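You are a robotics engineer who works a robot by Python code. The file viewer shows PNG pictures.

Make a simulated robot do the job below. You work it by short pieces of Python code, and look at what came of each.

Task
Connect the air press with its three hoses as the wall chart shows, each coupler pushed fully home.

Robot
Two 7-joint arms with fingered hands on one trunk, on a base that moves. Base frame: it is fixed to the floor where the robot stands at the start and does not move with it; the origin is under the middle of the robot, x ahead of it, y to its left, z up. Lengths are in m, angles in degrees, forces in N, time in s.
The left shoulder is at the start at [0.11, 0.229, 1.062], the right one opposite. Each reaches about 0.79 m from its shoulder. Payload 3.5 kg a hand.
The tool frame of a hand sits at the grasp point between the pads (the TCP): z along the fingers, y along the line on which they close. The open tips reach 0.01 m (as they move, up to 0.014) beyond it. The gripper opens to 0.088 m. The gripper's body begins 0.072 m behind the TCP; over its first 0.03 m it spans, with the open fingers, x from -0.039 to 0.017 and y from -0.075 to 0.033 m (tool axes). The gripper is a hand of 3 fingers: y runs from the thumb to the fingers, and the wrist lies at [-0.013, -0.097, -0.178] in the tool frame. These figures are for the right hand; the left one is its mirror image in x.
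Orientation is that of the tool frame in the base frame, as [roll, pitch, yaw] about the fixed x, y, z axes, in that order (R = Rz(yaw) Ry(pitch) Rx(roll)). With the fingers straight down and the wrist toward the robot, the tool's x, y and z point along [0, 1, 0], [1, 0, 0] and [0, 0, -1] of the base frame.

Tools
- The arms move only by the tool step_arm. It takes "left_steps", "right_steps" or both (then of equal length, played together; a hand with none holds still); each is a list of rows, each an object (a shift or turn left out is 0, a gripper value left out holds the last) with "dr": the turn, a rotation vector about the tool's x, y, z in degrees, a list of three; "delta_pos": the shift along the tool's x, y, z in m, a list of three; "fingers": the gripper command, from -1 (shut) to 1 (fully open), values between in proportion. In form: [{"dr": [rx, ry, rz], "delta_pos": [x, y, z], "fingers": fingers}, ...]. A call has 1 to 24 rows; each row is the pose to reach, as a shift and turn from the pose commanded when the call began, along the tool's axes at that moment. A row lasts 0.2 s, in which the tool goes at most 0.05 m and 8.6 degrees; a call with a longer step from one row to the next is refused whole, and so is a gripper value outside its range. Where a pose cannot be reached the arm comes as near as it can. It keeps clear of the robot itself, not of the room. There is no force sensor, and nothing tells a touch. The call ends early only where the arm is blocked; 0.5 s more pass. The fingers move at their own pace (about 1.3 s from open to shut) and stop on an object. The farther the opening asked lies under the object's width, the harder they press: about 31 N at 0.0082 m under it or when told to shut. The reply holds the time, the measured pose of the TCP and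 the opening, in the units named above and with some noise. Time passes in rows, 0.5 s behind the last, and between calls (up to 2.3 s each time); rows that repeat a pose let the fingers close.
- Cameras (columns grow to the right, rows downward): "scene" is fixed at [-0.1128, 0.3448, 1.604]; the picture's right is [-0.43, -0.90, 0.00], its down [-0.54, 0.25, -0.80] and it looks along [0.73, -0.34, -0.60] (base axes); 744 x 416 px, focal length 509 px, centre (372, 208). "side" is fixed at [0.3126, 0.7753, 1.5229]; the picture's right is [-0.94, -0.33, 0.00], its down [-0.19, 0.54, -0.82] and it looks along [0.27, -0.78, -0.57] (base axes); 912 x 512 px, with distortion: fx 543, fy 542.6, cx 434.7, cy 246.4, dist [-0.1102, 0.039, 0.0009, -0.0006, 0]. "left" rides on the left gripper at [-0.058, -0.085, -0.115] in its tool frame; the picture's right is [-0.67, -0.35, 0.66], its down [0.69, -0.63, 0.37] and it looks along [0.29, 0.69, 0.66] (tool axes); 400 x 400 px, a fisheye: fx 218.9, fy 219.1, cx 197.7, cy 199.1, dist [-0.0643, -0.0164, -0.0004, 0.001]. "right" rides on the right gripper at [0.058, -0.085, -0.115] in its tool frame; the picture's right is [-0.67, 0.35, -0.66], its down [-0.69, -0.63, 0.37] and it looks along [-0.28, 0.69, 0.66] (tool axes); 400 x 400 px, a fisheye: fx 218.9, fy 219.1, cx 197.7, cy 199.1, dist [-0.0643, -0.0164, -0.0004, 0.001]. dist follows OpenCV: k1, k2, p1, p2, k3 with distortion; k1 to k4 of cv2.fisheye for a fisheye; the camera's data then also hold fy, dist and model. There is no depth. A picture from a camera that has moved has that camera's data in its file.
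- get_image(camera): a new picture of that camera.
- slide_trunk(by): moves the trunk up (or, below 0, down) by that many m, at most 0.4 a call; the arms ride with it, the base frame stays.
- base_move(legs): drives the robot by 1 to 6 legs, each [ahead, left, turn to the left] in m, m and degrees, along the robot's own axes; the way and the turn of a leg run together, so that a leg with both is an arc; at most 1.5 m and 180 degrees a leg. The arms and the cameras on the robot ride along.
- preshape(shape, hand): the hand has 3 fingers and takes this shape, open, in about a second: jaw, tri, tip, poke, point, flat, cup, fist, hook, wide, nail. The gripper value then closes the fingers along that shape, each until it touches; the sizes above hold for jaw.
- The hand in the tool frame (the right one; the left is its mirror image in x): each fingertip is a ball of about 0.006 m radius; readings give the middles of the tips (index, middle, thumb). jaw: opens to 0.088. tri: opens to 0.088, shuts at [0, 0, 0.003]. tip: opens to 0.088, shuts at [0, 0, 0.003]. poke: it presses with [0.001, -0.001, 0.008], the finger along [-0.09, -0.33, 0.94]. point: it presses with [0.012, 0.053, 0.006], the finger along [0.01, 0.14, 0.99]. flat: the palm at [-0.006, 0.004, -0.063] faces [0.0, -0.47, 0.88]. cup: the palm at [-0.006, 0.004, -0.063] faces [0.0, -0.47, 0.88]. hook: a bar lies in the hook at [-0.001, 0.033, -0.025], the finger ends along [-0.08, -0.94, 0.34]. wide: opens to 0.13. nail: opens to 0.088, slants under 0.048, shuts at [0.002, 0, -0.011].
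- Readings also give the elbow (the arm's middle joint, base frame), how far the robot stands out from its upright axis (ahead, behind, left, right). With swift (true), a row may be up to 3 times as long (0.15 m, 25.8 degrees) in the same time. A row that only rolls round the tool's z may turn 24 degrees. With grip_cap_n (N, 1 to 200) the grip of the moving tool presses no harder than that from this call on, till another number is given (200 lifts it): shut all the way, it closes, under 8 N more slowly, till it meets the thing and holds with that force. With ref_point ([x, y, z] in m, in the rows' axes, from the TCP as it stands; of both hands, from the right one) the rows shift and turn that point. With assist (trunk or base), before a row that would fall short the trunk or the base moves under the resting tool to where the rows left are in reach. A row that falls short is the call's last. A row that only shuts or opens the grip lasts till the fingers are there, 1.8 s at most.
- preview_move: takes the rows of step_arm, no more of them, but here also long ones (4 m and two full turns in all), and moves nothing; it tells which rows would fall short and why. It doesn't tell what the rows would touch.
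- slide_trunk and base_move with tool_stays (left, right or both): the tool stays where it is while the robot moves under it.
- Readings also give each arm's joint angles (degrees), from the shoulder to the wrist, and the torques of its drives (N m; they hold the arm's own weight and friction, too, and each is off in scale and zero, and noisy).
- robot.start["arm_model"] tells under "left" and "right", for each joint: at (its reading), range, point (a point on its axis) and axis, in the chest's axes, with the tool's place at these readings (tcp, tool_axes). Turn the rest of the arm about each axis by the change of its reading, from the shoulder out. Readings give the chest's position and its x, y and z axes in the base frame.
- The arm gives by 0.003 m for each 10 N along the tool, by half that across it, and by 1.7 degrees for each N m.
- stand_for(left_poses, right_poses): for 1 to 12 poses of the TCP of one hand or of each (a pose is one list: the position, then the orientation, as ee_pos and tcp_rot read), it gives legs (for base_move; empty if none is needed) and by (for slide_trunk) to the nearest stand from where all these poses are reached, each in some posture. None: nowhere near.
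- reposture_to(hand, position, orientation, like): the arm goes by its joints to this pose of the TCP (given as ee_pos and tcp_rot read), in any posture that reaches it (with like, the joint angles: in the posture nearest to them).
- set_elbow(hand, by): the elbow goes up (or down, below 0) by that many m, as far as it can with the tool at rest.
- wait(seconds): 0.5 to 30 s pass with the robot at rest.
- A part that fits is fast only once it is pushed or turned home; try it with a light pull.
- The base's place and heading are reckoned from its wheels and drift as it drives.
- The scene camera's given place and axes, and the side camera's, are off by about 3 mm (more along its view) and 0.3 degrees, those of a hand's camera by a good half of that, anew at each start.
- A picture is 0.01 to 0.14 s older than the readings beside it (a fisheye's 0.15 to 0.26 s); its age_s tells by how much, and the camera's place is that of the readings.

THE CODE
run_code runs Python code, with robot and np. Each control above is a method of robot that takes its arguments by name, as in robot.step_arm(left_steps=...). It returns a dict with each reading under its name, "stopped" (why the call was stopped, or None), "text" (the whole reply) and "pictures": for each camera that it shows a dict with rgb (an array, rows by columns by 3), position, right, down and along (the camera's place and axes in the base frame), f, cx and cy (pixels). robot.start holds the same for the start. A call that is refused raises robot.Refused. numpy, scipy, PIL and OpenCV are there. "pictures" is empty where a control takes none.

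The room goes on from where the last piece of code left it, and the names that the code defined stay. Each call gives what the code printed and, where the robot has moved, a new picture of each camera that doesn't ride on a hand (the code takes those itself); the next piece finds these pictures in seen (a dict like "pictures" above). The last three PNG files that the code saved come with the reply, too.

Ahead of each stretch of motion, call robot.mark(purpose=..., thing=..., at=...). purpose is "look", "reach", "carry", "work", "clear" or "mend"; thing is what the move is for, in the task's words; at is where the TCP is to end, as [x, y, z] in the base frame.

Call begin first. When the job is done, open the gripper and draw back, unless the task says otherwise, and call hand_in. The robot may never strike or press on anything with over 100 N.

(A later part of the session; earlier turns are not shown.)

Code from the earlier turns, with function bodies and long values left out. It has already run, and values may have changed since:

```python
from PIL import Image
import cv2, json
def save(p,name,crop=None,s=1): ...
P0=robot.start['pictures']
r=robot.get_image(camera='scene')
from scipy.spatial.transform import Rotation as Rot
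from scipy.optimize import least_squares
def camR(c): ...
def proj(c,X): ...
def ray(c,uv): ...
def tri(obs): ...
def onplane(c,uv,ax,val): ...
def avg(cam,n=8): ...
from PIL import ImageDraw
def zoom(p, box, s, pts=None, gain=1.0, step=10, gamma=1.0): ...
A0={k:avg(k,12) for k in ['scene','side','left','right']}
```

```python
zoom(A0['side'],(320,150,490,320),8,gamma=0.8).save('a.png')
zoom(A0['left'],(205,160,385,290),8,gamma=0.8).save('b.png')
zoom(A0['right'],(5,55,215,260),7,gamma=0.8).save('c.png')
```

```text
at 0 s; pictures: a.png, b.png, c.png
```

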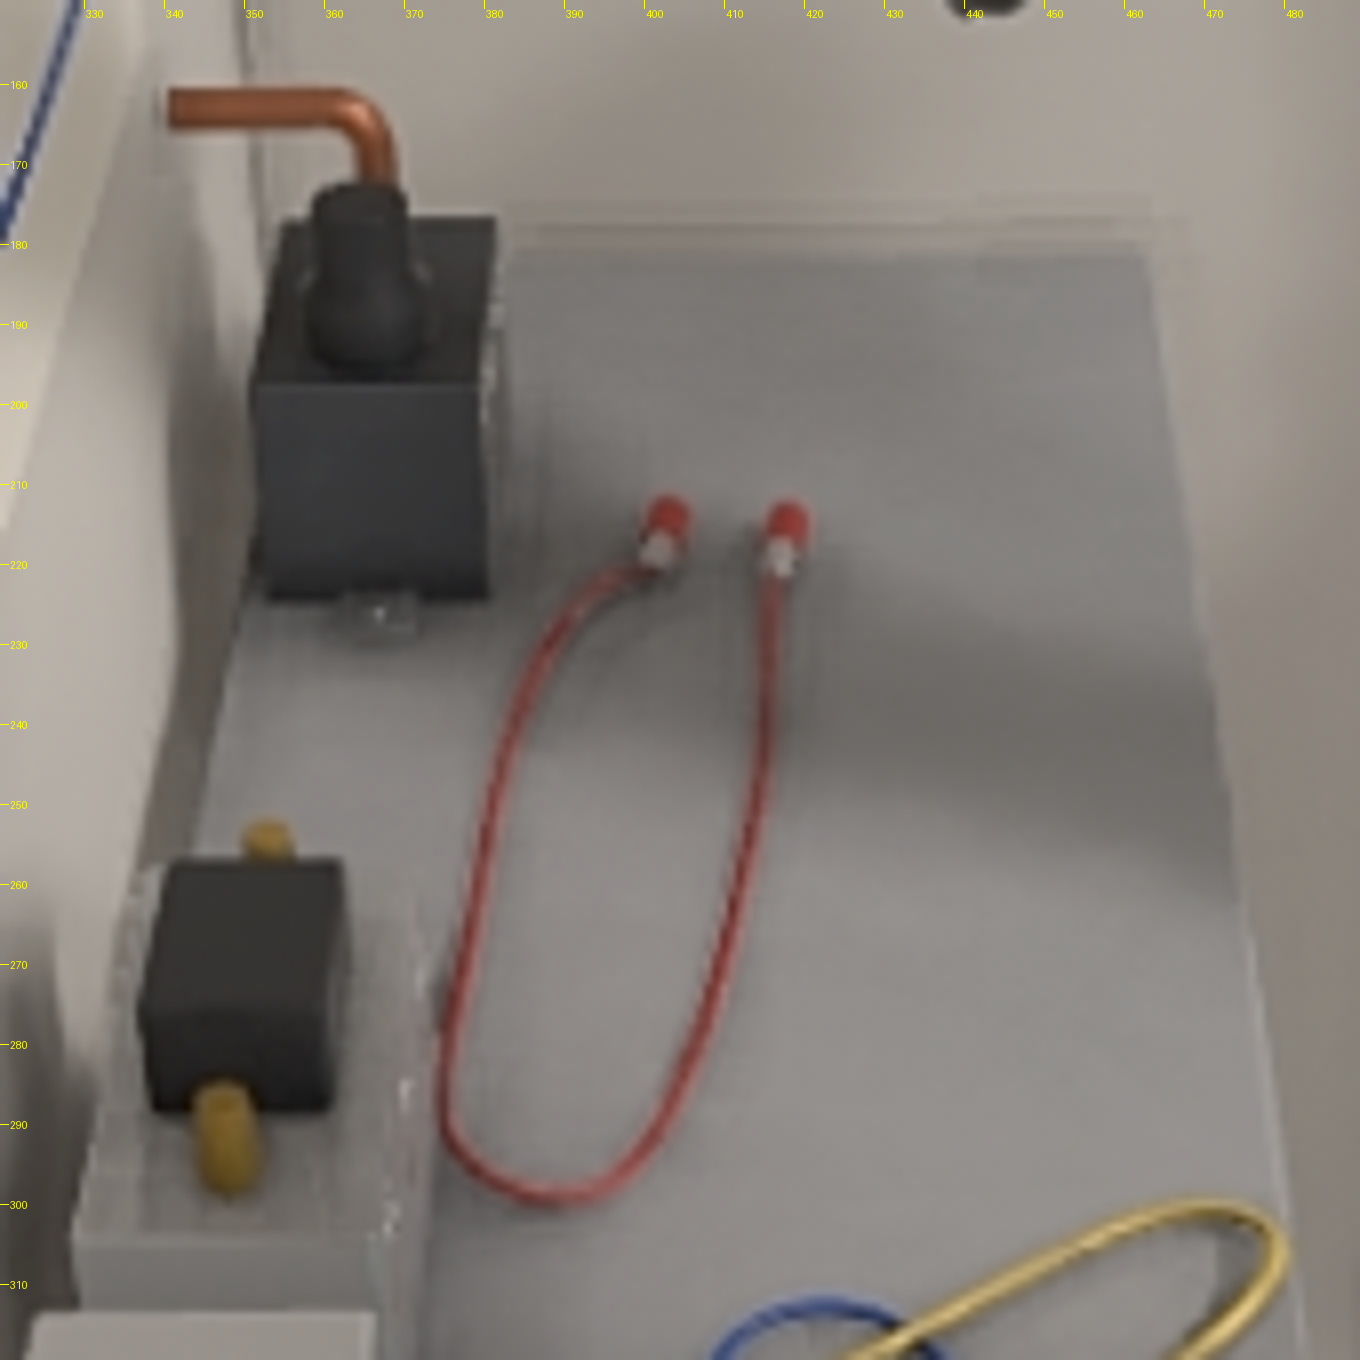

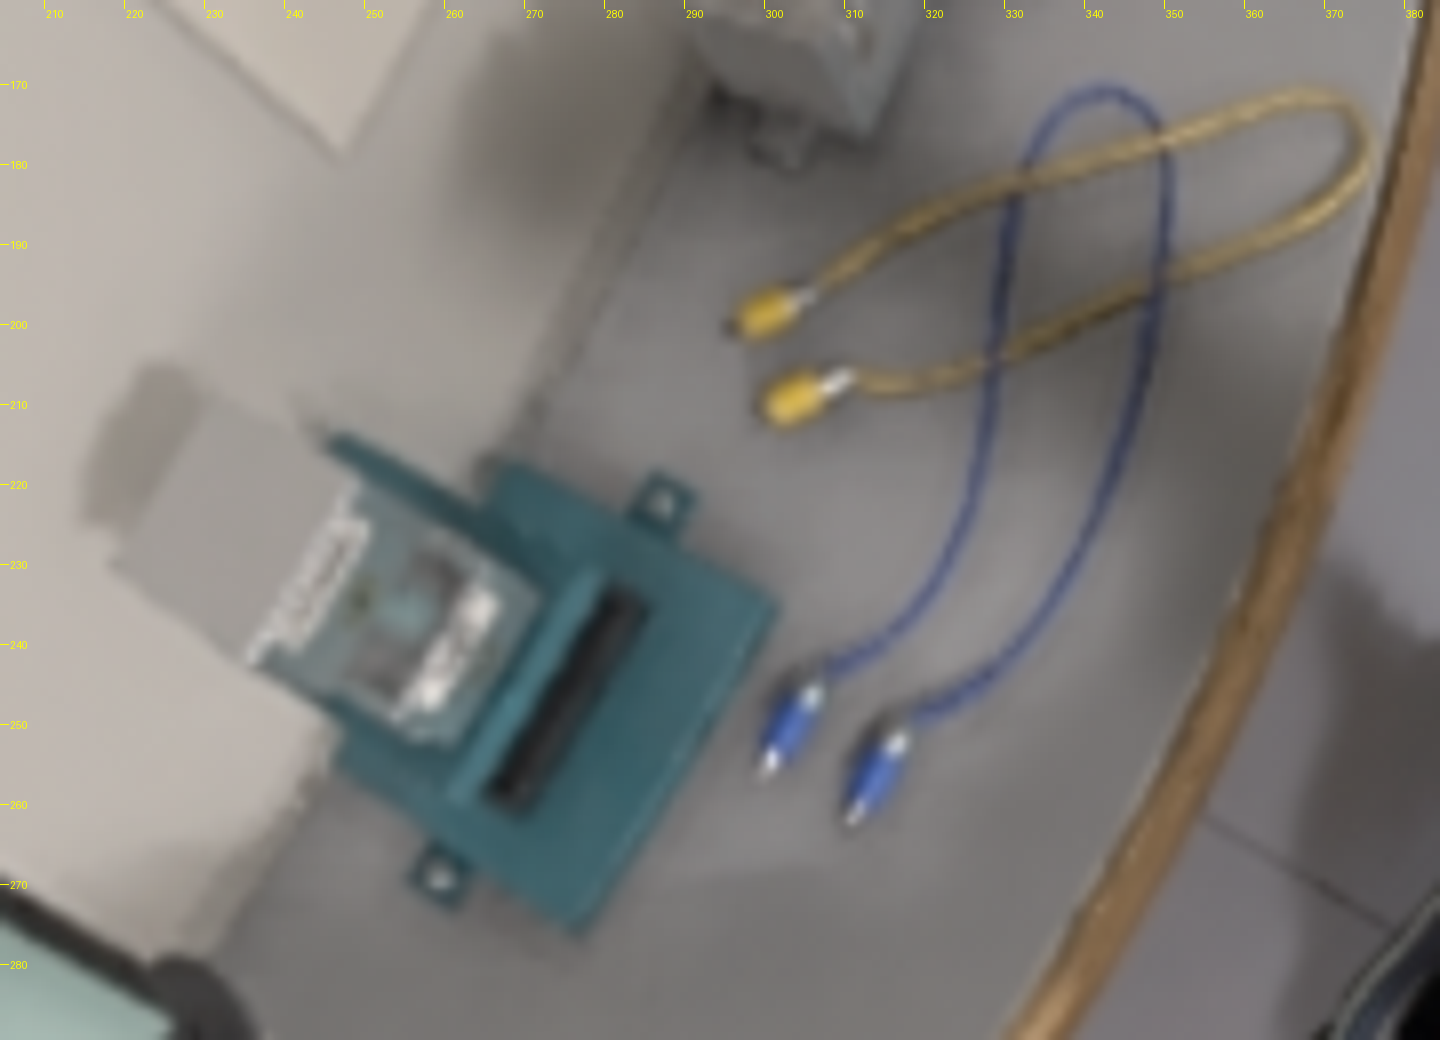

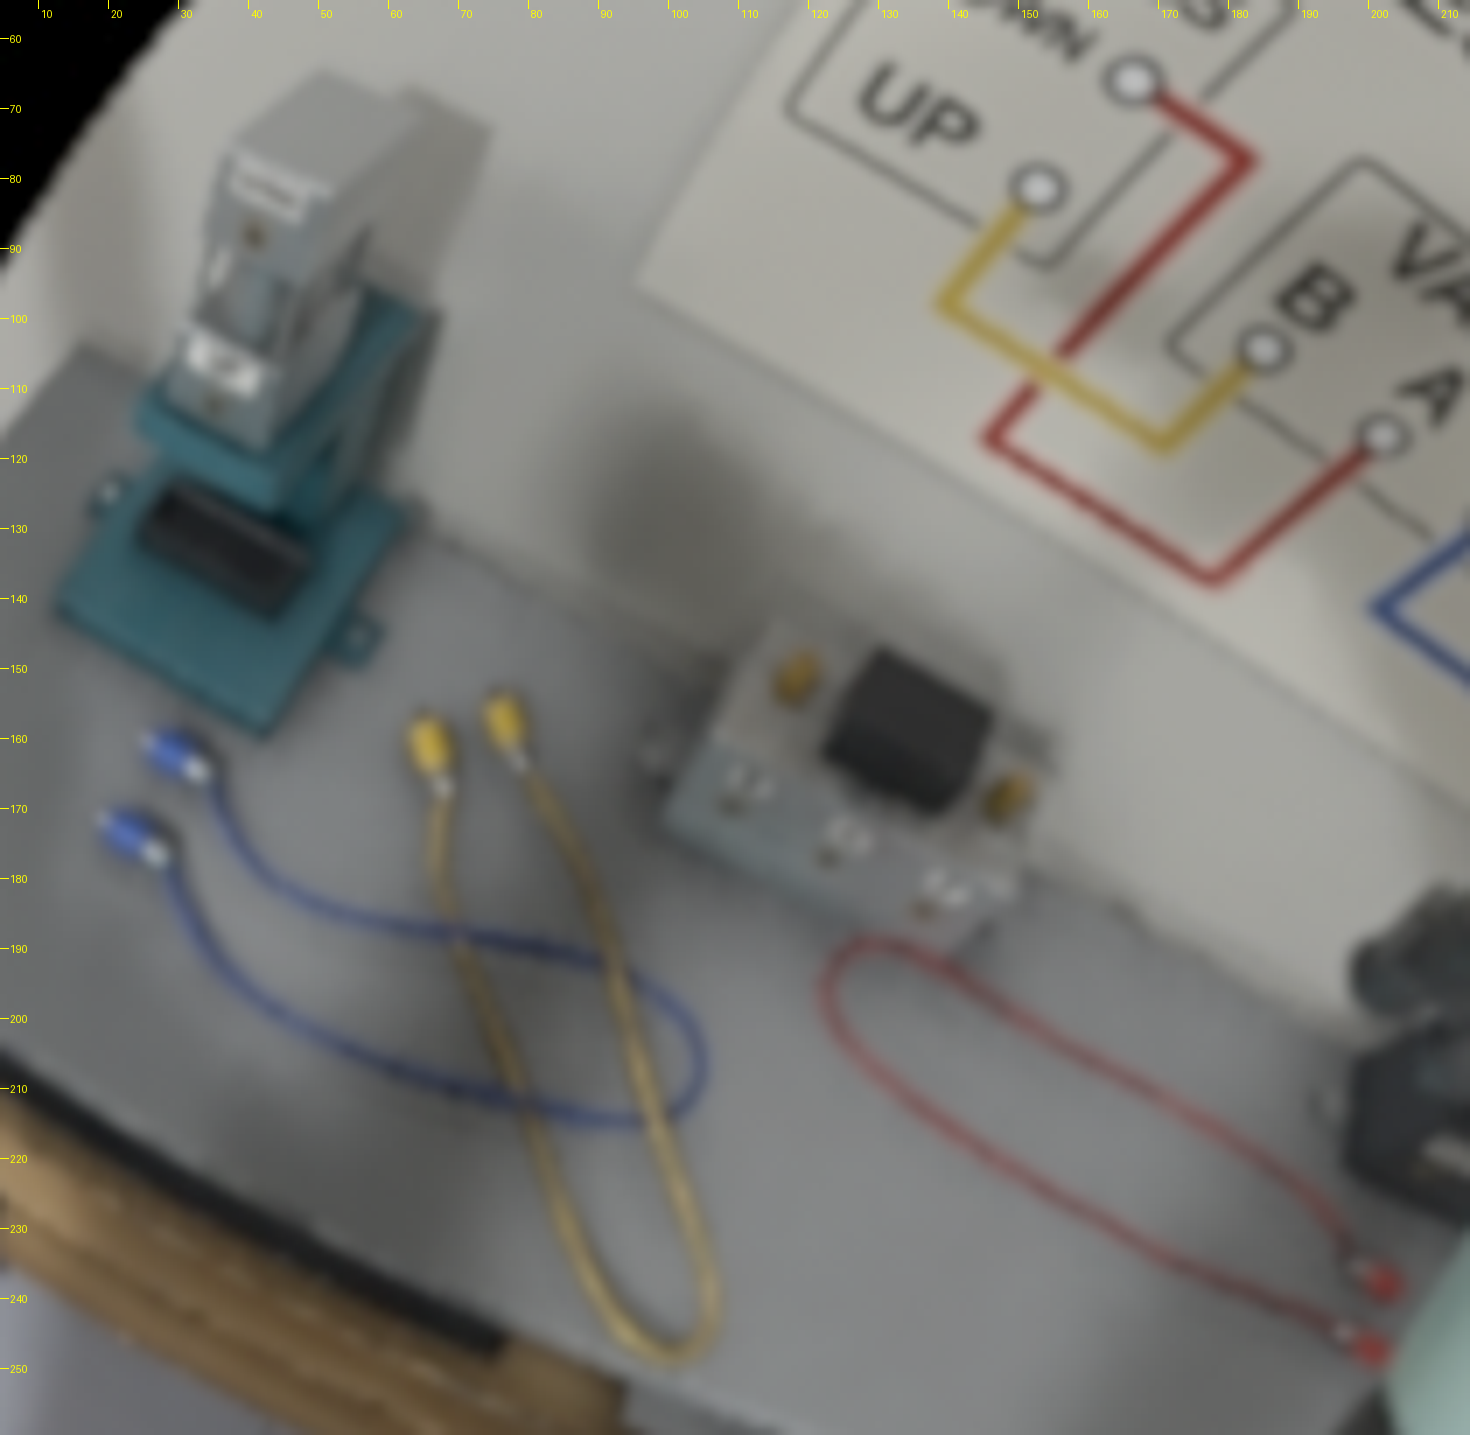

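```python
def Z(o,s): return lambda x,y:np.array([o[0]+x/s,o[1]+y/s])
sa=Z((160,220),8); sb=Z((285,130),8); dc=Z((285,300),6); da=Z((320,150),8); lf=Z((205,160),8); rt=Z((5,55),7)
l3=Z((0,0),3); s4=Z((150,0),4)
OB={
'pTBL':dict(scene=sa(81,203),side=dc(200,268),left=lf(105,565),right=rt(322,68)),
'pTBR':dict(scene=sa(320,79),side=dc(237,86)),
'pTFR':dict(scene=sa(461,196),side=dc(491,86)),
'pTFL':dict(scene=sa(222,326),side=dc(475,260)),
'DOWN':dict(scene=sa(367,365),left=lf(360,603),right=rt(254,236)),
'UP':dict(scene=sa(441,642),right=rt(215,405)),
'pbFR':dict(scene=sa(845,905),side=dc(670,632),left=lf(775,605)),
'pbFL':dict(side=dc(656,1098),left=lf(578,935)),
'boltR':dict(scene=sa(738,760),left=lf(663,503),right=rt(356,636)),
'boltL':dict(side=dc(378,1168),left=lf(439,877),right=rt(110,492)),
'Y1':dict(scene=sa(1007,594),left=lf(763,313),right=rt(505,718)),
'Y2':dict(scene=sa(993,701),left=lf(790,400),right=rt(430,745)),
'B1':dict(scene=sa(797,1088),side=dc(773,763),left=lf(789,730),right=rt(172,755)),
'B2':dict(scene=sa(900,1189),side=dc(927,757),left=lf(874,779),right=rt(128,834)),
'R1':dict(scene=sb(1333,600),side=da(667,520),right=rt(1382,1283)),
'R2':dict(scene=sb(1420,655),side=da(787,524),right=rt(1372,1350)),
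'vTFL':dict(scene=sb(243,973),side=da(378,1238)),
'vTBL':dict(scene=sb(80,857),side=da(74,1238)),
'brL':dict(scene=sb(207,812),side=da(223,1100)),
'brR':dict(scene=sb(484,645),side=da(268,835)),
'B':dict(scene=sb(313,1037),right=rt(732,803)),
'A':dict(scene=sb(440,953),right=rt(827,856)),
'P':dict(scene=sb(563,873),right=rt(922,911)),
'sTFL':dict(scene=sb(1147,385),side=da(482,383)),
'sTBL':dict(scene=sb(998,318),side=da(254,383)),
'sTFR':dict(scene=sb(1361,268),side=da(497,217)),
'sBFL':dict(scene=sb(1142,588),side=da(488,598)),
'sBBL':dict(scene=sb(985,503),side=da(265,600)),
'cDOWN':dict(scene=s4(461,494),left=l3(688,307),right=rt(1133,79)),
'cUP':dict(scene=s4(476,592),left=l3(727,349),right=rt(1039,188)),
'cB':dict(scene=s4(634,527),left=l3(780,266),right=rt(1264,349)),
'cA':dict(scene=s4(714,492),left=l3(803,228),right=rt(1383,436)),
'cP':dict(scene=s4(790,457),left=l3(825,193),right=l3(655,388)),
'cHIGH':dict(scene=s4(916,401),left=l3(854,144),right=l3(729,449)),
}
def adj(c,v):
    d=dict(c); R=Rot.from_rotvec(v[3:]).as_matrix()
    d['position']=c['position']+v[:3]
    for k in ['right','down','along']: d[k]=R@c[k]
    return d
names=list(OB); cams=['scene','side','left','right']
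X0=np.array([tri([(A0[c],uv) for c,uv in OB[n].items()])[0] for n in names])
def res(v):
    C={c:adj(A0[c],v[6*i:6*i+6]) for i,c in enumerate(cams)}
    X=v[24:].reshape(-1,3); r=[]
    for n,x in zip(names,X):
        for c,uv in OB[n].items(): r+=list((proj(C[c],x)[0]-uv)/0.4)
    for i,c in enumerate(cams):
        k=1 if i<2 else .6
        r+=list(v[6*i:6*i+3]/(.003*k))+list(v[6*i+3:6*i+6]/(np.radians(.3)*k))
    return np.array(r)
sol=least_squares(res,np.r_[np.zeros(24),X0.ravel()],loss='soft_l1')
C0={c:adj(A0[c],sol.x[6*i:6*i+6]) for i,c in enumerate(cams)}
for i,c in enumerate(cams): print(c,sol.x[6*i:6*i+3],np.degrees(sol.x[6*i+3:6*i+6]))
W={n:x for n,x in zip(names,sol.x[24:].reshape(-1,3))}
for n in names: print(n,W[n],{c:(proj(C0[c],W[n])[0]-uv).round(1).tolist() for c,uv in OB[n].items()})
```

```text
scene [-0.0004 -0.0001 -0.0018] [0.078  0.1054 0.1907]
side [0.0007 0.0004 0.0028] [ 0.0204  0.1672 -0.013 ]
left [ 0.0012 -0.0005 -0.0026] [-0.0935 -0.0998 -0.0341]
right [-0.0013  0.0004  0.0019] [0.0325 0.0247 0.0359]
pTBL [0.5992 0.3782 1.0529] {'scene': [0.0, -0.4], 'side': [-0.1, 0.1], 'left': [0.8, 0.2], 'right': [-0.2, -0.2]}
pTBR [0.6182 0.3269 1.0531] {'scene': [0.0, -0.1], 'side': [0.0, 0.1]}
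pTFR [0.5669 0.3076 1.0527] {'scene': [-0.0, 0.3], 'side': [-0.1, -0.2]}
pTFL [0.5469 0.3581 1.0539] {'scene': [0.0, -0.1], 'side': [0.0, 0.0]}
DOWN [0.5563 0.3337 1.0252] {'scene': [0.1, 0.1], 'left': [-0.1, -0.2], 'right': [-0.2, -0.1]}
UP [0.5573 0.3337 0.9423] {'scene': [0.0, 0.0], 'right': [0.0, -0.0]}
pbFR [0.5542 0.2605 0.8193] {'scene': [-0.0, 0.3], 'side': [0.1, -0.1], 'left': [-0.4, -0.3]}
pbFL [0.506  0.3878 0.8153] {'side': [0.1, 0.1], 'left': [-0.2, -0.3]}
boltR [0.6197 0.2709 0.8093] {'scene': [0.2, 0.1], 'left': [-0.2, 0.2], 'right': [0.1, -0.1]}
boltL [0.5627 0.4232 0.8083] {'side': [0.1, 0.1], 'left': [-0.1, -0.3], 'right': [0.0, -0.1]}
Y1 [0.648  0.1926 0.8086] {'scene': [-0.3, -0.3], 'left': [0.2, 0.2], 'right': [0.1, 0.6]}
Y2 [0.6135 0.2068 0.8078] {'scene': [-0.2, -0.1], 'left': [0.3, 0.1], 'right': [0.1, 0.0]}
B1 [0.5161 0.2838 0.8086] {'scene': [0.1, 0.1], 'side': [-0.0, -0.0], 'left': [-0.0, -0.1], 'right': [-0.1, -0.1]}
B2 [0.4784 0.2696 0.8097] {'scene': [0.1, -0.1], 'side': [-0.1, 0.0], 'left': [0.1, 0.1], 'right': [-0.2, 0.0]}
R1 [ 0.7627 -0.2915  0.8156] {'scene': [-0.0, -0.2], 'side': [0.1, 0.3], 'right': [0.1, -0.0]}
R2 [ 0.7267 -0.3018  0.8153] {'scene': [0.1, -0.4], 'side': [0.1, 0.3], 'right': [-0.0, -0.0]}
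vTFL [0.6699 0.1126 0.8798] {'scene': [-0.0, 0.3], 'side': [-0.1, -0.2]}
vTBL [0.7342 0.1366 0.8802] {'scene': [-0.0, 0.0], 'side': [-0.0, -0.0]}
brL [0.7091 0.1068 0.9045] {'scene': [-0.0, 0.1], 'side': [-0.0, -0.1]}
brR [0.7444 0.0114 0.9056] {'scene': [-0.0, 0.2], 'side': [-0.1, -0.2]}
B [0.6808 0.0914 0.8409] {'scene': [-0.2, -0.2], 'right': [-0.1, 0.4]}
A [0.696  0.0473 0.8426] {'scene': [-0.1, -0.1], 'right': [-0.0, 0.1]}
P [0.7116 0.0023 0.8434] {'scene': [0.1, 0.1], 'right': [0.0, -0.2]}
sTFL [ 0.7977 -0.2366  0.8901] {'scene': [-0.0, 0.9], 'side': [-0.1, -0.5]}
sTBL [ 0.8638 -0.2194  0.885 ] {'scene': [0.0, -0.3], 'side': [0.1, 0.2]}
sTFR [ 0.8399 -0.3435  0.8839] {'scene': [-0.0, 0.1], 'side': [-0.0, -0.1]}
sBFL [ 0.8037 -0.2446  0.8071] {'scene': [0.0, -0.1], 'side': [0.0, 0.0]}
sBBL [ 0.8678 -0.2204  0.8076] {'scene': [0.0, -0.0], 'side': [0.0, 0.0]}
cDOWN [0.7556 0.1623 1.1537] {'scene': [-0.1, -0.1], 'left': [0.1, 0.1], 'right': [-0.0, 0.0]}
cUP [0.756  0.1617 1.0999] {'scene': [-0.1, 0.0], 'left': [0.1, 0.1], 'right': [0.1, -0.1]}
cB [0.7915 0.0679 1.0969] {'scene': [0.1, -0.0], 'left': [-0.0, 0.2], 'right': [0.1, -0.1]}
cA [0.8127 0.0158 1.0956] {'scene': [-0.0, -0.0], 'left': [0.0, -0.1], 'right': [-0.1, 0.1]}
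cP [ 0.8288 -0.0356  1.0978] {'scene': [0.2, 0.1], 'left': [-0.2, -0.0], 'right': [-0.1, -0.1]}
cHIGH [ 0.8679 -0.1303  1.0956] {'scene': [-0.0, 0.2], 'left': [-0.1, -0.3], 'right': [-0.0, 0.0]}
at 0 s; pictures: none, as the robot has not moved
```

```python
# structured fit: bench frame (u depth, w left), level table
def res2(v):
    th,zc,uw,up,uv_=v[-5:]
    r=list(res(v[:-5])); X=dict(zip(names,v[24:-5].reshape(-1,3)))
    n=np.array([np.cos(th),np.sin(th),0]); l=np.array([-np.sin(th),np.cos(th),0]); s=.0003
    for k in ['Y1','Y2','B1','B2','R1','R2']: r.append((X[k][2]-zc)/s)
    for k in ['cDOWN','cUP','cB','cA','cP','cHIGH']: r.append((X[k]@n-uw)/s)
    for k in ['DOWN','UP','pTFL','pTFR']: r.append((X[k]@n-up)/.0006)
    for k in ['A','B','P','vTFL']: r.append((X[k]@n-uv_)/.0006)
    for a,b in [('A','B'),('A','P'),('cB','cA'),('cA','cP'),('cP','cHIGH'),('pTBL','pTBR'),('pTFL','pTFR'),('pTBL','pTFL'),('sTFL','sTFR'),('sTFL','sTBL'),('sBFL','sBBL'),('boltL','boltR'),('brL','brR'),('pbFL','pbFR')]: r.append((X[a][2]-X[b][2])/s)
    for a,b in [('DOWN','UP'),('cDOWN','cUP'),('sTFL','sBFL'),('sTFL','sTBL'),('sTBL','sBBL'),('vTFL','vTBL')]: r.append((X[a]-X[b])@l/s)
    for a,b in [('sTFL','sBFL'),('sTFL','sTFR'),('boltL','boltR'),('pbFL','pbFR'),('brL','brR')]: r.append((X[a]-X[b])@n/s)
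    return np.array(r)
sol2=least_squares(res2,np.r_[sol.x,np.radians(20.5),.809,.76,.638,.669],loss='soft_l1')
v=sol2.x; TH=v[-5]; print(np.degrees(TH),v[-4:])
C0={c:adj(A0[c],v[6*i:6*i+6]) for i,c in enumerate(cams)}
for i,c in enumerate(cams): print(c,v[6*i:6*i+3],np.degrees(v[6*i+3:6*i+6]))
W={n:x for n,x in zip(names,v[24:-5].reshape(-1,3))}
RB=Rot.from_euler('z',TH).as_matrix()
tob=lambda X:np.array(X)@RB
frb=lambda X:np.array(X)@RB.T
for n in names: print(n,tob(W[n]),np.abs([proj(C0[c],W[n])[0]-uv for c,uv in OB[n].items()]).max().round(1))
zc=v[-4]; zt=zc-.008
print('table edge',[tob(onplane(C0['side'],q,2,zt)) for q in [(463,181.5),(482,310),(508,505)]])
print('Y tip/tail',[tob(onplane(C0['scene'],sa(*q),2,zc)) for q in [(933,596),(967,595),(1047,593),(1098,590),(921,702),(952,701),(1034,700),(1091,695)]])
print('B tip/tail',[tob(onplane(C0['scene'],sa(*q),2,zc)) for q in [(727,1137),(868,1030),(833,1240),(972,1127)]])
for z in (.1,.2,.3): print(z,[onplane(C0['right'],l3(*q),2,z) for q in [(50,845),(195,990),(15,865)]],[onplane(C0['left'],l3(*q),2,z) for q in [(1100,890),(1195,770),(1140,970)]])
uf=tob(W['sTFL'])[0]
def onu(c,uv,u):
    d=ray(c,uv); n=RB[:,0]; t=(u-c['position']@n)/(d@n); return c['position']+t*d
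W['HIGH']=onu(C0['scene'],sb(1205,459),uf); W['LOW']=onu(C0['scene'],sb(1299,396),uf); print(tob(W['HIGH']),tob(W['LOW']))
print('corner',tob(onu(C0['scene'],(472,20),v[-3])))
# top view
def topview(c,z,ur=(.35,.8),wr=(-.85,.35),res=.001):
    U,Wg=np.meshgrid(np.arange(ur[1],ur[0],-res),np.arange(wr[1],wr[0],-res),indexing='ij')
    q=proj(c,frb(np.stack([U.ravel(),Wg.ravel(),np.full(U.size,z)],1)))-.5
    im=cv2.remap(c['rgb'],q[:,0].reshape(U.shape).astype('f4'),q[:,1].reshape(U.shape).astype('f4'),cv2.INTER_CUBIC)
    im=Image.fromarray(im); d=ImageDraw.Draw(im)
    for u in np.arange(np.ceil(ur[0]*20)/20,ur[1],.05):
        y=(ur[1]-u)/res; d.line([0,y,8,y],fill='yellow'); d.text((10,y-5),'%.2f'%u,fill='yellow')
    for w in np.arange(np.ceil(wr[0]*20)/20,wr[1],.05):
        x=(wr[1]-w)/res; d.line([x,0,x,8],fill='yellow'); d.text((x-12,10),'%.2f'%w,fill='yellow')
    return im
def vstack(ims):
    o=Image.new('RGB',(max(i.width for i in ims),sum(i.height for i in ims))); y=0
    for i in ims: o.paste(i,(0,y)); y+=i.height
    return o
def hstack(ims):
    o=Image.new('RGB',(sum(i.width for i in ims),max(i.height for i in ims))); x=0
    for i in ims: o.paste(i,(x,0)); x+=i.width
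    return o
vstack([topview(C0[c],zc-.003) for c in ['scene','side','left']]).save('a.png')
hstack([zoom(A0['side'],(420,0,620,180),5,gamma=.7),zoom(A0['scene'],(420,60,540,180),6,gamma=.7)]).save('b.png')
```

```text
20.70364014535779 [0.807  0.7653 0.64   0.6691]
scene [-0.001   0.0002 -0.0011] [0.1499 0.135  0.1605]
side [ 0.0004 -0.0003  0.0033] [0.1572 0.2115 0.1862]
left [ 0.0014 -0.0004 -0.0029] [-0.0213 -0.0934 -0.0732]
right [-0.0011  0.0004  0.0014] [0.0449 0.0453 0.0053]
pTBL [0.6955 0.1423 1.0517] 0.8
pTBR [0.6954 0.0873 1.0517] 0.1
pTFR [0.6402 0.0876 1.0517] 0.3
pTFL [0.6399 0.1413 1.0518] 0.3
DOWN [0.6399 0.1157 1.0235] 0.3
UP [0.6401 0.1157 0.9411] 0.1
pbFR [0.6118 0.0477 0.8163] 0.4
pbFL [0.6118 0.1859 0.8163] 0.8
boltR [0.6771 0.0345 0.8066] 0.2
boltL [0.6771 0.1978 0.8066] 0.3
Y1 [ 0.6751 -0.0488  0.807 ] 0.5
Y2 [ 0.6472 -0.0229  0.807 ] 0.4
B1 [0.5842 0.0836 0.807 ] 0.2
B2 [0.5441 0.0833 0.8071] 0.3
R1 [ 0.6147 -0.5496  0.8071] 0.6
R2 [ 0.5769 -0.546   0.8071] 0.6
vTFL [ 0.6691 -0.133   0.876 ] 0.3
vTBL [ 0.7379 -0.133   0.8766] 0.1
brL [ 0.7037 -0.1521  0.9009] 0.1
brR [ 0.7037 -0.2552  0.9009] 0.3
B [ 0.6692 -0.1549  0.8398] 0.4
A [ 0.6691 -0.2025  0.8398] 0.2
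P [ 0.6689 -0.2508  0.8398] 0.3
sTFL [ 0.6687 -0.5169  0.8782] 1.3
sTBL [ 0.7353 -0.5169  0.8782] 0.2
sTFR [ 0.6686 -0.6242  0.8781] 0.3
sBFL [ 0.6687 -0.5169  0.8016] 0.3
sBBL [ 0.738  -0.517   0.8016] 0.2
cDOWN [ 0.7653 -0.1159  1.1526] 0.2
cUP [ 0.7653 -0.116   1.0989] 0.2
cB [ 0.7653 -0.2169  1.0954] 0.2
cA [ 0.7653 -0.2721  1.0954] 0.2
cP [ 0.7653 -0.3284  1.0953] 0.4
cHIGH [ 0.7653 -0.4282  1.0953] 0.4
table edge [array([ 0.4511, -0.7422,  0.799 ]), array([ 0.4497, -0.1997,  0.799 ]), array([0.4513, 0.2144, 0.799 ])]
Y tip/tail [array([ 0.6873, -0.0344,  0.807 ]), array([ 0.6811, -0.0409,  0.807 ]), array([ 0.6664, -0.0562,  0.807 ]), array([ 0.6576, -0.0663,  0.807 ]), array([ 0.6596, -0.0096,  0.807 ]), array([ 0.6541, -0.0153,  0.807 ]), array([ 0.6392, -0.0303,  0.807 ]), array([ 0.63  , -0.0417,  0.807 ])]
B tip/tail [array([0.5843, 0.1031, 0.807 ]), array([0.5855, 0.0621, 0.807 ]), array([0.544 , 0.1025, 0.807 ]), array([0.5458, 0.0618, 0.807 ])]
0.1 [array([0.1883, 0.1756, 0.1   ]), array([ 0.1608, -0.1985,  0.1   ]), array([0.0845, 0.2177, 0.1   ])] [array([0.1962, 0.1857, 0.1   ]), array([ 0.2124, -0.1153,  0.1   ]), array([-0.0478,  0.1871,  0.1   ])]
0.2 [array([0.1986, 0.1641, 0.2   ]), array([ 0.1732, -0.1803,  0.2   ]), array([0.103 , 0.2028, 0.2   ])] [array([0.2068, 0.1892, 0.2   ]), array([ 0.2218, -0.0889,  0.2   ]), array([-0.0186,  0.1905,  0.2   ])]
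0.3 [array([0.2088, 0.1526, 0.3   ]), array([ 0.1856, -0.162 ,  0.3   ]), array([0.1214, 0.188 , 0.3   ])] [array([0.2175, 0.1926, 0.3   ]), array([ 0.2311, -0.0625,  0.3   ]), array([0.0106, 0.1938, 0.3   ])]
[ 0.6687 -0.5464  0.8387] [ 0.6687 -0.5969  0.8395]
corner [ 0.7653 -0.7742  1.2025]
at 0 s; pictures: a.png, b.png
```

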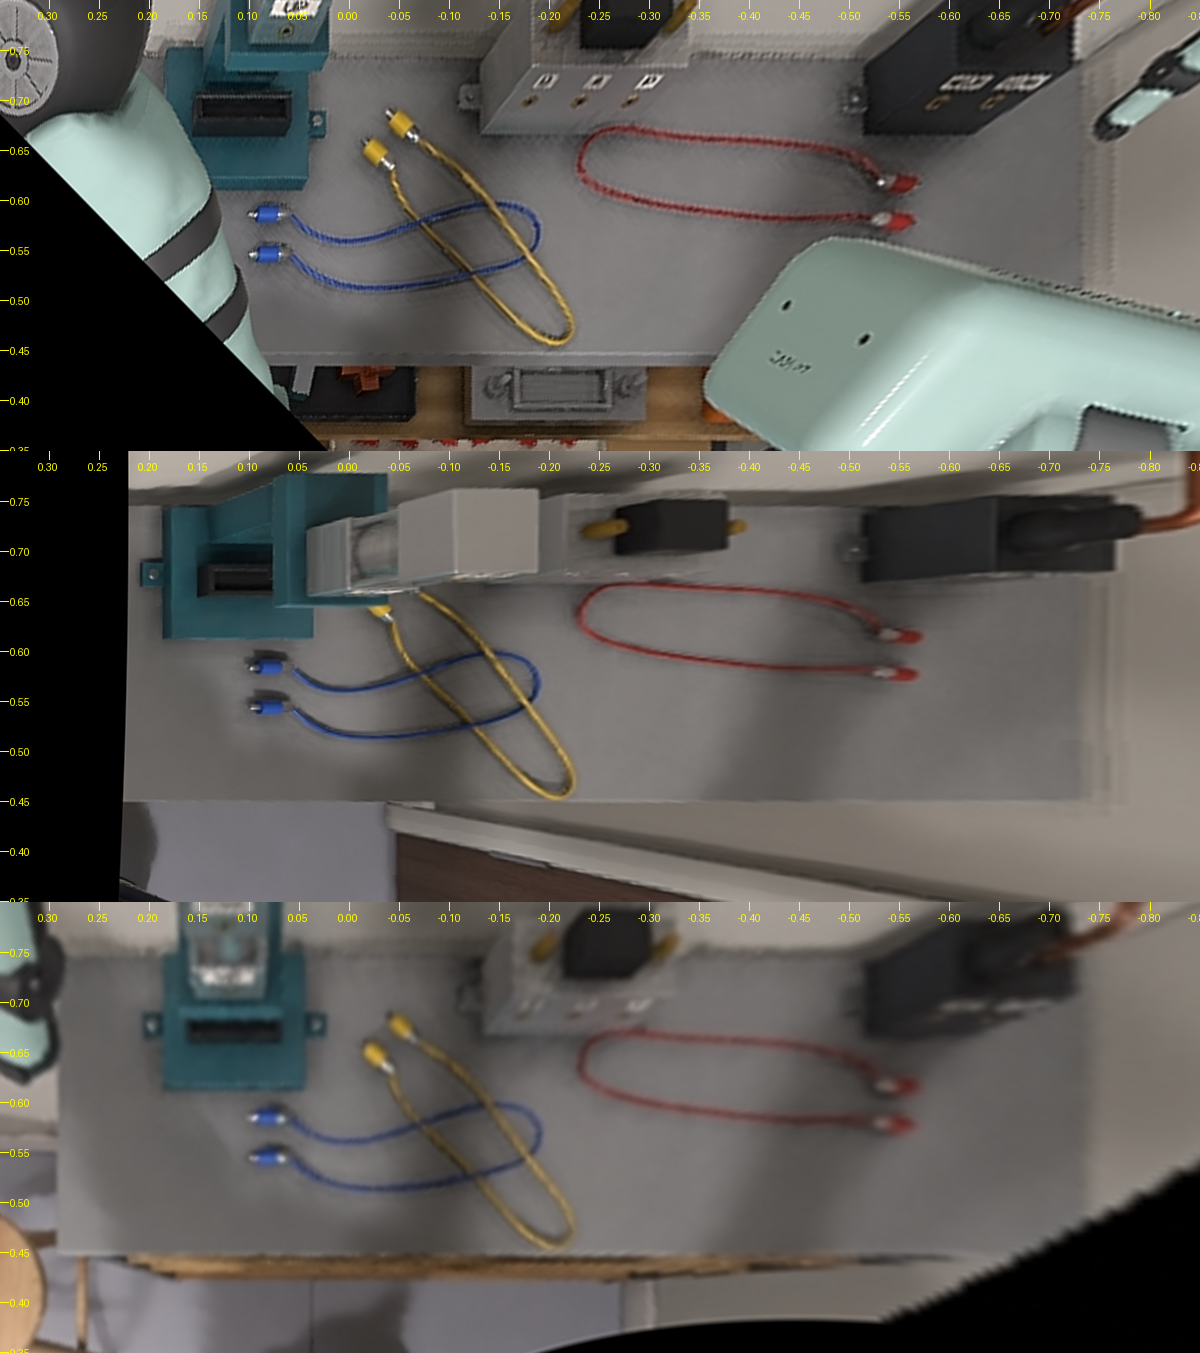

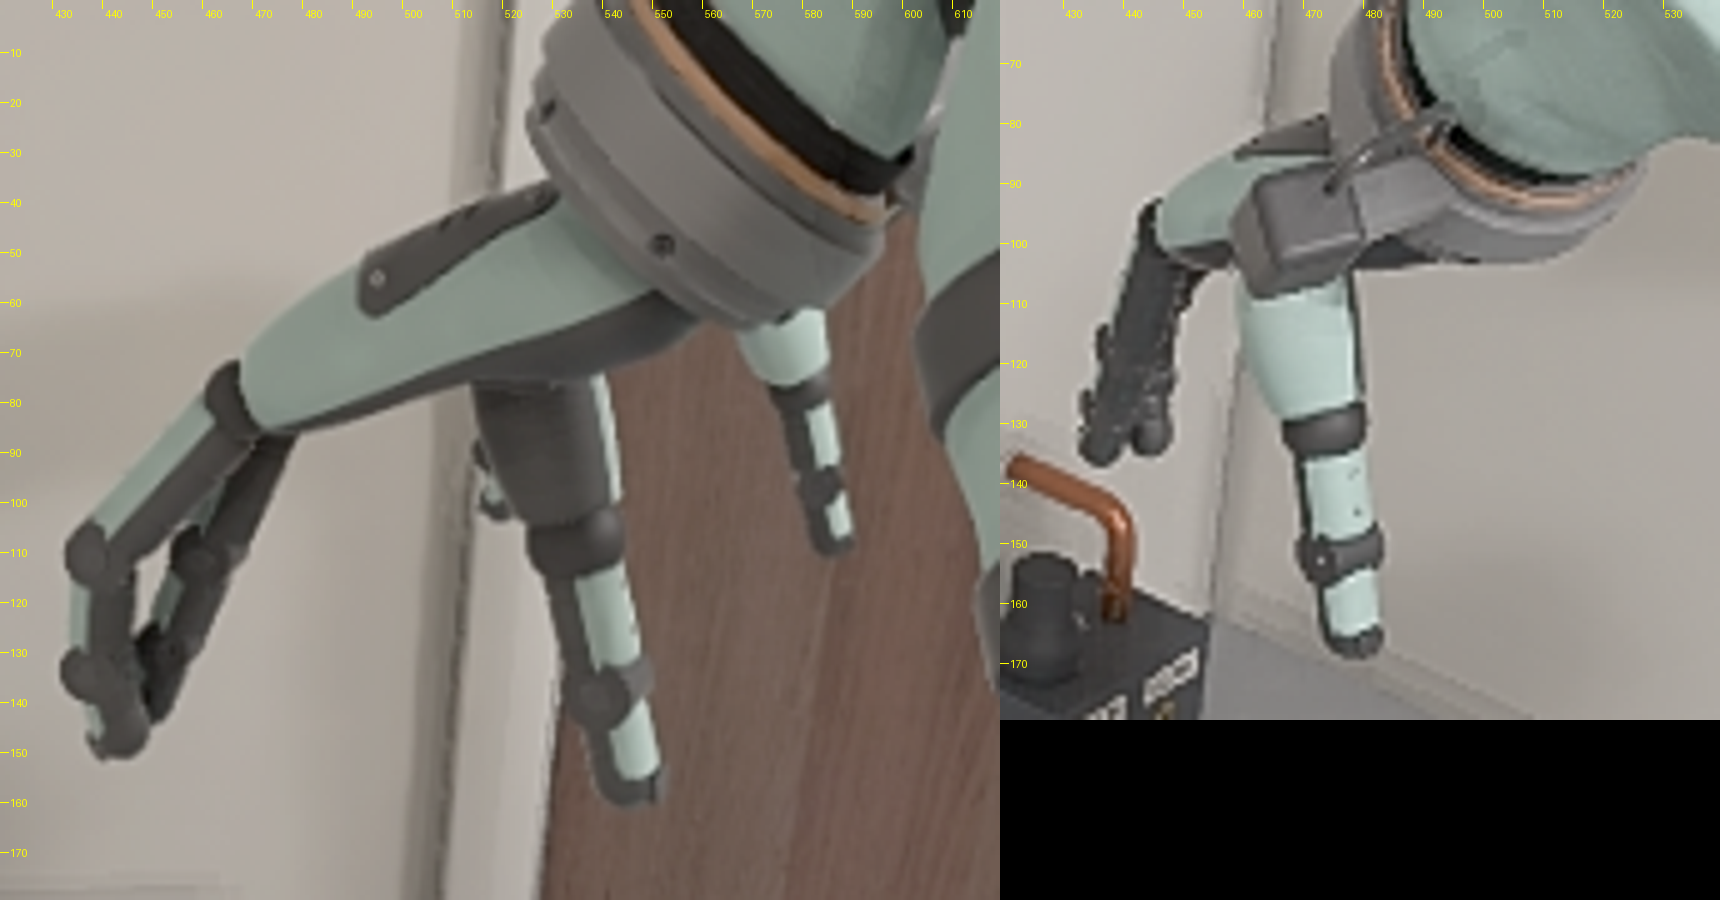

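```python
AM=robot.start['arm_model']
def rotm(a,t):
    a=np.array(a)/np.linalg.norm(a); K=np.array([[0,-a[2],a[1]],[a[2],0,-a[0]],[-a[1],a[0],0]])
    return np.eye(3)+np.sin(t)*K+(1-np.cos(t))*K@K
def ortho(M):
    U,_,Vt=np.linalg.svd(np.array(M,float)); return U@Vt
def fk(h,q,full=False):
    m=AM[h]; R=np.eye(3); t=np.zeros(3); pts=[]; ax=[]
    for i in range(7):
        p=np.array(m['point'][i]); pts.append(R@p+t); ax.append(R@np.array(m['axis'][i]))
        Ri=rotm(m['axis'][i],np.radians(q[i]-m['at'][i])); t=t+R@(p-Ri@p); R=R@Ri
    P=R@np.array(m['tcp'])+t; Rt=R@ortho(np.array(m['tool_axes']).T)
    return (P,Rt,np.array(pts),np.array(ax)) if full else (P,Rt)
def chest(r): return np.array(r['chest position']),ortho(np.array(r['chest axes']).T)
def eul(R): return Rot.from_matrix(R).as_euler('xyz',degrees=True)
def Rof(e): return Rot.from_euler('xyz',e,degrees=True).as_matrix()
cp,cR=chest(robot.start)
for h in ['left','right']:
    P,R,pts,ax=fk(h,robot.start[h+'_joint angles'],True); print(cp+cR@P,eul(cR@R)); print(tob(cp+pts@cR.T))
def ik(h,P,R,q0,it=80,wq=0.0,qref=None):
    rg=np.array(AM[h]['range']); q=np.clip(np.array(q0,float),rg[:,0],rg[:,1])
    for _ in range(it):
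        p,r,pts,ax=fk(h,q,True)
        e=np.r_[P-p,0.3*Rot.from_matrix(R@r.T).as_rotvec()]
        if np.linalg.norm(e)<2e-5: break
        J=np.vstack([np.cross(ax,p-pts).T,0.3*ax.T])
        free=np.ones(7,bool)
        for _2 in range(3):
            Jf=J*free; dq=Jf.T@np.linalg.solve(Jf@Jf.T+1e-4*np.eye(6),e)
            bad=((q<=rg[:,0]+1e-6)&(dq<0))|((q>=rg[:,1]-1e-6)&(dq>0))
            if not bad.any(): break
            free&=~bad
        dq=np.degrees(dq); dq*=min(1,20/max(abs(dq).max(),1e-9))
        q=np.clip(q+dq,rg[:,0],rg[:,1])
    return q,np.linalg.norm(e)
Zv=np.array([0,0,1.])
def handR(h,yaw,tilt=20,roll=0):
    # bench frame; yaw of the coupler's nose from the bench normal; roll about the nose
    a=np.array([np.cos(np.radians(yaw)),np.sin(np.radians(yaw)),0]); t=np.radians(tilt)
    x=(np.cos(t)*a+np.sin(t)*Zv)*(1 if h=='left' else -1); z=np.sin(t)*a-np.cos(t)*Zv
    return rotm(a,np.radians(roll))@np.stack([x,np.cross(z,x),z],1)
def pose(p,R): return list(map(float,frb(p)))+list(map(float,eul(RB@R)))
TL={'B1':([.584,.077,.81],handR('left',90)),'P':([.65,-.251,.84],handR('left',0)),'B2':([.544,.077,.81],handR('left',90)),'LOW':([.65,-.597,.84],handR('left',0)),
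    'Y1':([.67,-.054,.81],handR('left',46)),'B':([.65,-.155,.84],handR('left',0)),'UP':([.62,.116,.941],handR('left',0,roll=-30))}
TR={'R':([.615,-.543,.81],handR('right',-90)),'A':([.65,-.2025,.84],handR('right',0)),'DOWN':([.62,.116,1.0235],handR('right',0,roll=30))}
for nm,kw in [('all',dict(left_poses=[pose(*v) for v in TL.values()],right_poses=[pose(*v) for v in TR.values()])),('left',dict(left_poses=[pose(*v) for v in TL.values()])),('right',dict(right_poses=[pose(*v) for v in TR.values()]))]:
    try: print(nm,robot.stand_for(**kw)['text'])
    except Exception as e: print(nm,e)
print(handR('left',0,roll=-30),handR('right',0,roll=30))
```

```text
[0.4146 0.2894 1.3038] [179.7432   0.0916  90.067 ]
[[0.1493 0.1288 1.0281]
 [0.1841 0.1754 1.0622]
 [0.2332 0.2309 1.1139]
 [0.3499 0.3395 1.2548]
 [0.3775 0.2987 1.3371]
 [0.4033 0.1707 1.4811]
 [0.4344 0.1589 1.4374]]
[ 0.4002 -0.0292  1.2428] [179.8638  -0.0051  90.0926]
[[ 0.027  -0.1948  1.0281]
 [ 0.0218 -0.2526  1.0624]
 [ 0.0498 -0.2966  1.1363]
 [ 0.1287 -0.3754  1.3174]
 [ 0.18   -0.311   1.3666]
 [ 0.2686 -0.1465  1.4204]
 [ 0.2996 -0.1581  1.3765]]
all legs: None
by: None
left legs: [[0.15, -0.225, 0.0], [0.0, 0.0, -15.0]]
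by: 0.0
right legs: [[0.075, 0.0, 0.0], [0.0, 0.0, 15.0]]
by: 0.0
[[ 0.9397  0.      0.342 ]
 [ 0.171  -0.866  -0.4698]
 [ 0.2962  0.5    -0.8138]] [[-0.9397  0.      0.342 ]
 [ 0.171   0.866   0.4698]
 [-0.2962  0.5    -0.8138]]
at 0 s; pictures: scene, side
```

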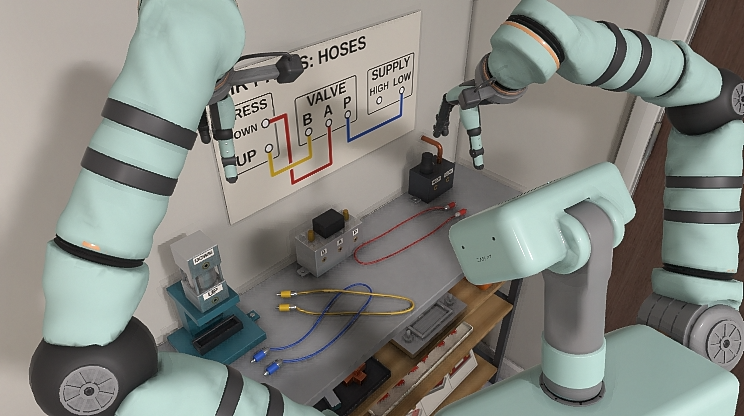

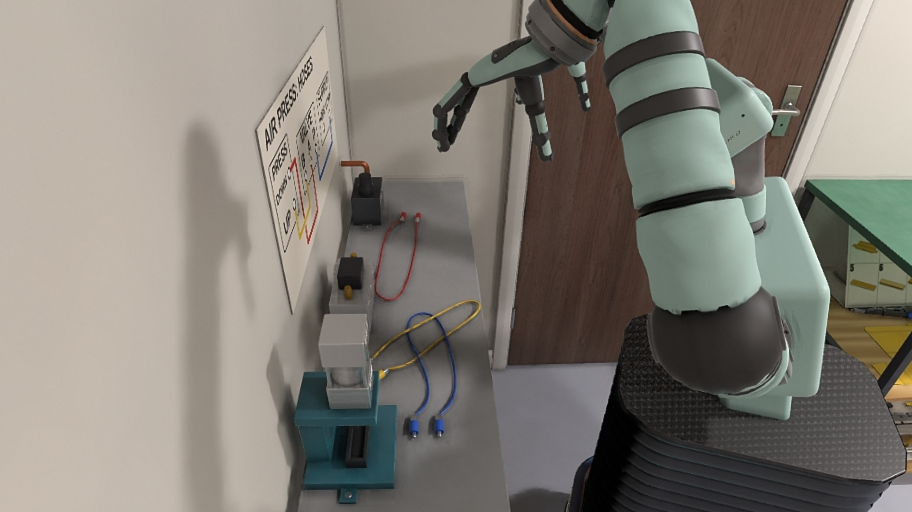

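```python
from scipy.interpolate import CubicSpline, PchipInterpolator
from scipy.spatial.transform import RotationSpline, Slerp
ST={'r':robot.start}
CMD={h:(tob(robot.start[h+'_ee_pos']),RB.T@Rof([180,0,90])) for h in ['left','right']}
def meas(h,r=None):
    r=r or ST['r']; return tob(r[h+'_ee_pos']),RB.T@Rof(r[h+'_tcp_rot'])
def gv(op): return float(np.clip(op/0.044-1,-1,1))
def path(h,wps,v=0.04,w=7.0,n=None,start=None,ease=True):
    # wps: [(p,R)...] bench frame; smooth path through them
    p0,R0=start or CMD[h]
    Ps=np.array([p0]+[np.array(x[0],float) for x in wps]); Rs=[R0]+[x[1] for x in wps]
    d=[max(np.linalg.norm(Ps[i+1]-Ps[i])/v,np.degrees(Rot.from_matrix(Rs[i].T@Rs[i+1]).magnitude())/w,1e-3) for i in range(len(wps))]
    s=np.r_[0,np.cumsum(d)]
    fp=PchipInterpolator(s,Ps); 
    rv=Rot.from_matrix([R@R0.T for R in Rs]).as_rotvec(); fr=PchipInterpolator(s,rv)
    N=n or int(np.ceil(s[-1]))+(2 if ease else 0)
    while True:
        if ease and N>2:
            k=np.arange(N)+.5; sp=np.minimum(1,np.minimum(k,N-k)/min(2.5,N/2)); t=np.cumsum(sp)/sp.sum()*s[-1]
        else: t=np.arange(1,N+1)/N*s[-1]
        out=[(fp(x),Rot.from_rotvec(fr(x)).as_matrix()@R0) for x in t]
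        al=[(p0,R0)]+out
        if all(np.linalg.norm(a[0]-b[0])<.049 and np.degrees(Rot.from_matrix(a[1].T@b[1]).magnitude())<8.4 for a,b in zip(al,al[1:])): return out
        N+=1
def rows(h,ps,f=None):
    p0,R0=CMD[h]; out=[]
    for i,(p,R) in enumerate(ps):
        d={'delta_pos':(R0.T@(np.array(p)-p0)).tolist(),'dr':np.degrees(Rot.from_matrix(R0.T@R).as_rotvec()).tolist()}
        ff=f[i] if isinstance(f,(list,np.ndarray)) else f
        if ff is not None: d['fingers']=float(ff)
        out.append(d)
    return out
def prev(h,ps):
    r=robot.preview_move(**{h+'_steps':rows(h,ps)}); print(r['text']); return r
L=lambda *a,**k:handR('left',*a,**k); Rr=lambda *a,**k:handR('right',*a,**k)
seq=[([.53,.09,1.1],L(80,10)),([.56,.078,.88],L(90)),([.584,.077,.81],L(90))]
r=prev('left',seq); print(r.keys())
seq+= [([.54,.08,1.05],L(80)),([.55,-.1,.98],L(40)),([.6,-.251,.85],L(0,roll=-15)),([.655,-.251,.84],L(0,roll=-15))]
r=prev('left',seq)
def toch(p,R,r=None,base=None):
    cp,cR=chest(r or ST['r']); return cR.T@(frb(p)-cp),cR.T@RB@R
rng=np.random.default_rng(0)
def sols(h,p,R,n=40,r=None):
    rg=np.array(AM[h]['range']); out=[]; cp,cR=chest(r or ST['r'])
    for _ in range(n):
        q,e=ik(h,*toch(p,R,r),rng.uniform(rg[:,0],rg[:,1]))
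        if e<1e-3: out.append((q,tob(cp+cR@fk(h,q,True)[2][3])))
    return sorted(out,key=lambda x:(x[0][5]>0,x[1][2]))
for k in [2,6]:
    print(k)
    for q,e in sols('left',*seq[k]): print(q.round(0),e)
```

```text
every row is in reach
left fingertips at the last pose, as now bent (base frame): [[0.564, 0.291, 0.809], [0.56, 0.304, 0.813], [0.47, 0.261, 0.811]]
dict_keys(['stopped', 'text', 'every row is in reach', 'left fingertips at the last pose, as now bent (base frame)', 'pictures'])
every row is in reach
left fingertips at the last pose, as now bent (base frame): [[0.713, -0.05, 0.852], [0.725, -0.045, 0.856], [0.683, 0.041, 0.829]]
2
[  42.    2.    5.  120.   26. -147.   58.] [0.3199 0.1191 0.7662]
[  42.   -0.    6.  120.   21. -144.   53.] [0.3141 0.1079 0.7663]
[  43.   -6.   11.  120.   10. -136.   43.] [0.3008 0.0815 0.7693]
[  44.   -9.   12.  120.    6. -133.   38.] [0.2953 0.0701 0.7717]
[  42.   12.   -2.  120.   48. -161.   81.] [0.3438 0.1629 0.7721]
[  52.   50.  -30.  121.   96. -164.  131.] [0.4294 0.2919 0.8834]
[  57.   56.  -37.  121.   94. -154.  129.] [0.4407 0.3035 0.9142]
[  69.   65.  -54.  122.   91. -137.  128.] [0.457  0.3137 0.9759]
[ 137.   57. -141.  121.   83.  -75.  131.] [0.4524 0.2069 1.2036]
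[ 138.   56. -143.  121.   83.  -74.  131.] [0.4508 0.2017 1.2074]
[ 140.   53. -147.  121.   83.  -69.  132.] [0.4461 0.1875 1.2168]
[ 42.  14.  -3. 120.  84. 164. 117.] [0.3482 0.1707 0.7743]
[  60.   59.  -42.  121.  152.  148. -172.] [0.4469 0.3087 0.9346]
[ 100.   72.  -93.  122. -164.  110. -124.] [0.4693 0.2958 1.0839]
[ 125.   66. -125.  122. -148.   90. -104.] [0.4644 0.2522 1.1597]
6
[ 69.   2.   3.  71.  57. -85. -28.] [0.3995 0.0466 0.8606]
[ 72. -12.  25.  71.  44. -93. -39.] [ 0.3645 -0.0045  0.8692]
[ 69.  11. -11.  71.  65. -78. -22.] [0.4251 0.0809 0.8702]
[ 76. -18.  38.  72.  36. -95. -46.] [ 0.3483 -0.0303  0.8844]
[ 74.  25. -33.  72.  75. -63. -16.] [0.4609 0.1241 0.9083]
[ 120.   36. -123.   72. -164.   -6.  -94.] [0.4777 0.1016 1.1217]
[ 120.   36. -123.   72. -162.   -6.  -96.] [0.4775 0.1011 1.1222]
[ 121.   36. -123.   72. -160.   -6.  -98.] [0.4772 0.1006 1.1228]
[ 129.   28. -141.   72.  -97.  -17. -140.] [0.456  0.0635 1.1502]
[ 129.   28. -142.   72.  -97.  -18. -140.] [0.4553 0.0623 1.1508]
[ 129.   28. -143.   72.  -95.  -18. -140.] [0.454  0.0603 1.1518]
[ 74. -15.  30.  72. 164.  94.  82.] [ 0.3569 -0.0164  0.8752]
[ 74. -15.  30.  72. 164.  94.  82.] [ 0.3569 -0.0165  0.8753]
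[ 74. -15.  31.  72. 163.  94.  81.] [ 0.356  -0.0178  0.8761]
[  71.   18.  -20.   71. -150.   71.  121.] [0.4413 0.1012 0.8833]
[ 76. -18.  38.  72. 159.  95.  77.] [ 0.3484 -0.0303  0.8844]
[  71.   18.  -21.   71. -149.   71.  122.] [0.4433 0.1036 0.8853]
[ 77. -19.  39.  72. 158.  95.  76.] [ 0.3467 -0.033   0.8865]
[ 79. -21.  45.  72. 154.  96.  73.] [ 0.3411 -0.0427  0.8949]
[ 80. -21.  46.  72. 153.  96.  72.] [ 0.3404 -0.0437  0.8959]
[ 81. -23.  49.  72. 151.  96.  70.] [ 0.3374 -0.0491  0.9014]
[  74.   25.  -32.   72. -139.   63.  130.] [0.4602 0.1233 0.9072]
[  79.   31.  -44.   72. -129.   55.  138.] [0.4742 0.1378 0.934 ]
[  82.   34.  -51.   72. -123.   49.  142.] [0.4816 0.1444 0.9533]
[  86.   37.  -60.   72. -117.   43.  146.] [0.4877 0.1486 0.9748]
[131. -16. 147.  72. 112.  72.  35.] [ 0.3419 -0.0854  1.0898]
[ 118.   37. -118.   72.  -18.    6.  110.] [0.4814 0.1088 1.1137]
[ 120.   36. -122.   72.    8.    6.   87.] [0.4783 0.1028 1.1205]
[ 122.   35. -127.   72.   39.    8.   59.] [0.4736 0.094  1.1291]
[ 124.   34. -130.   72.   52.    9.   48.] [0.4701 0.0875 1.1347]
at 0 s; pictures: scene, side
```

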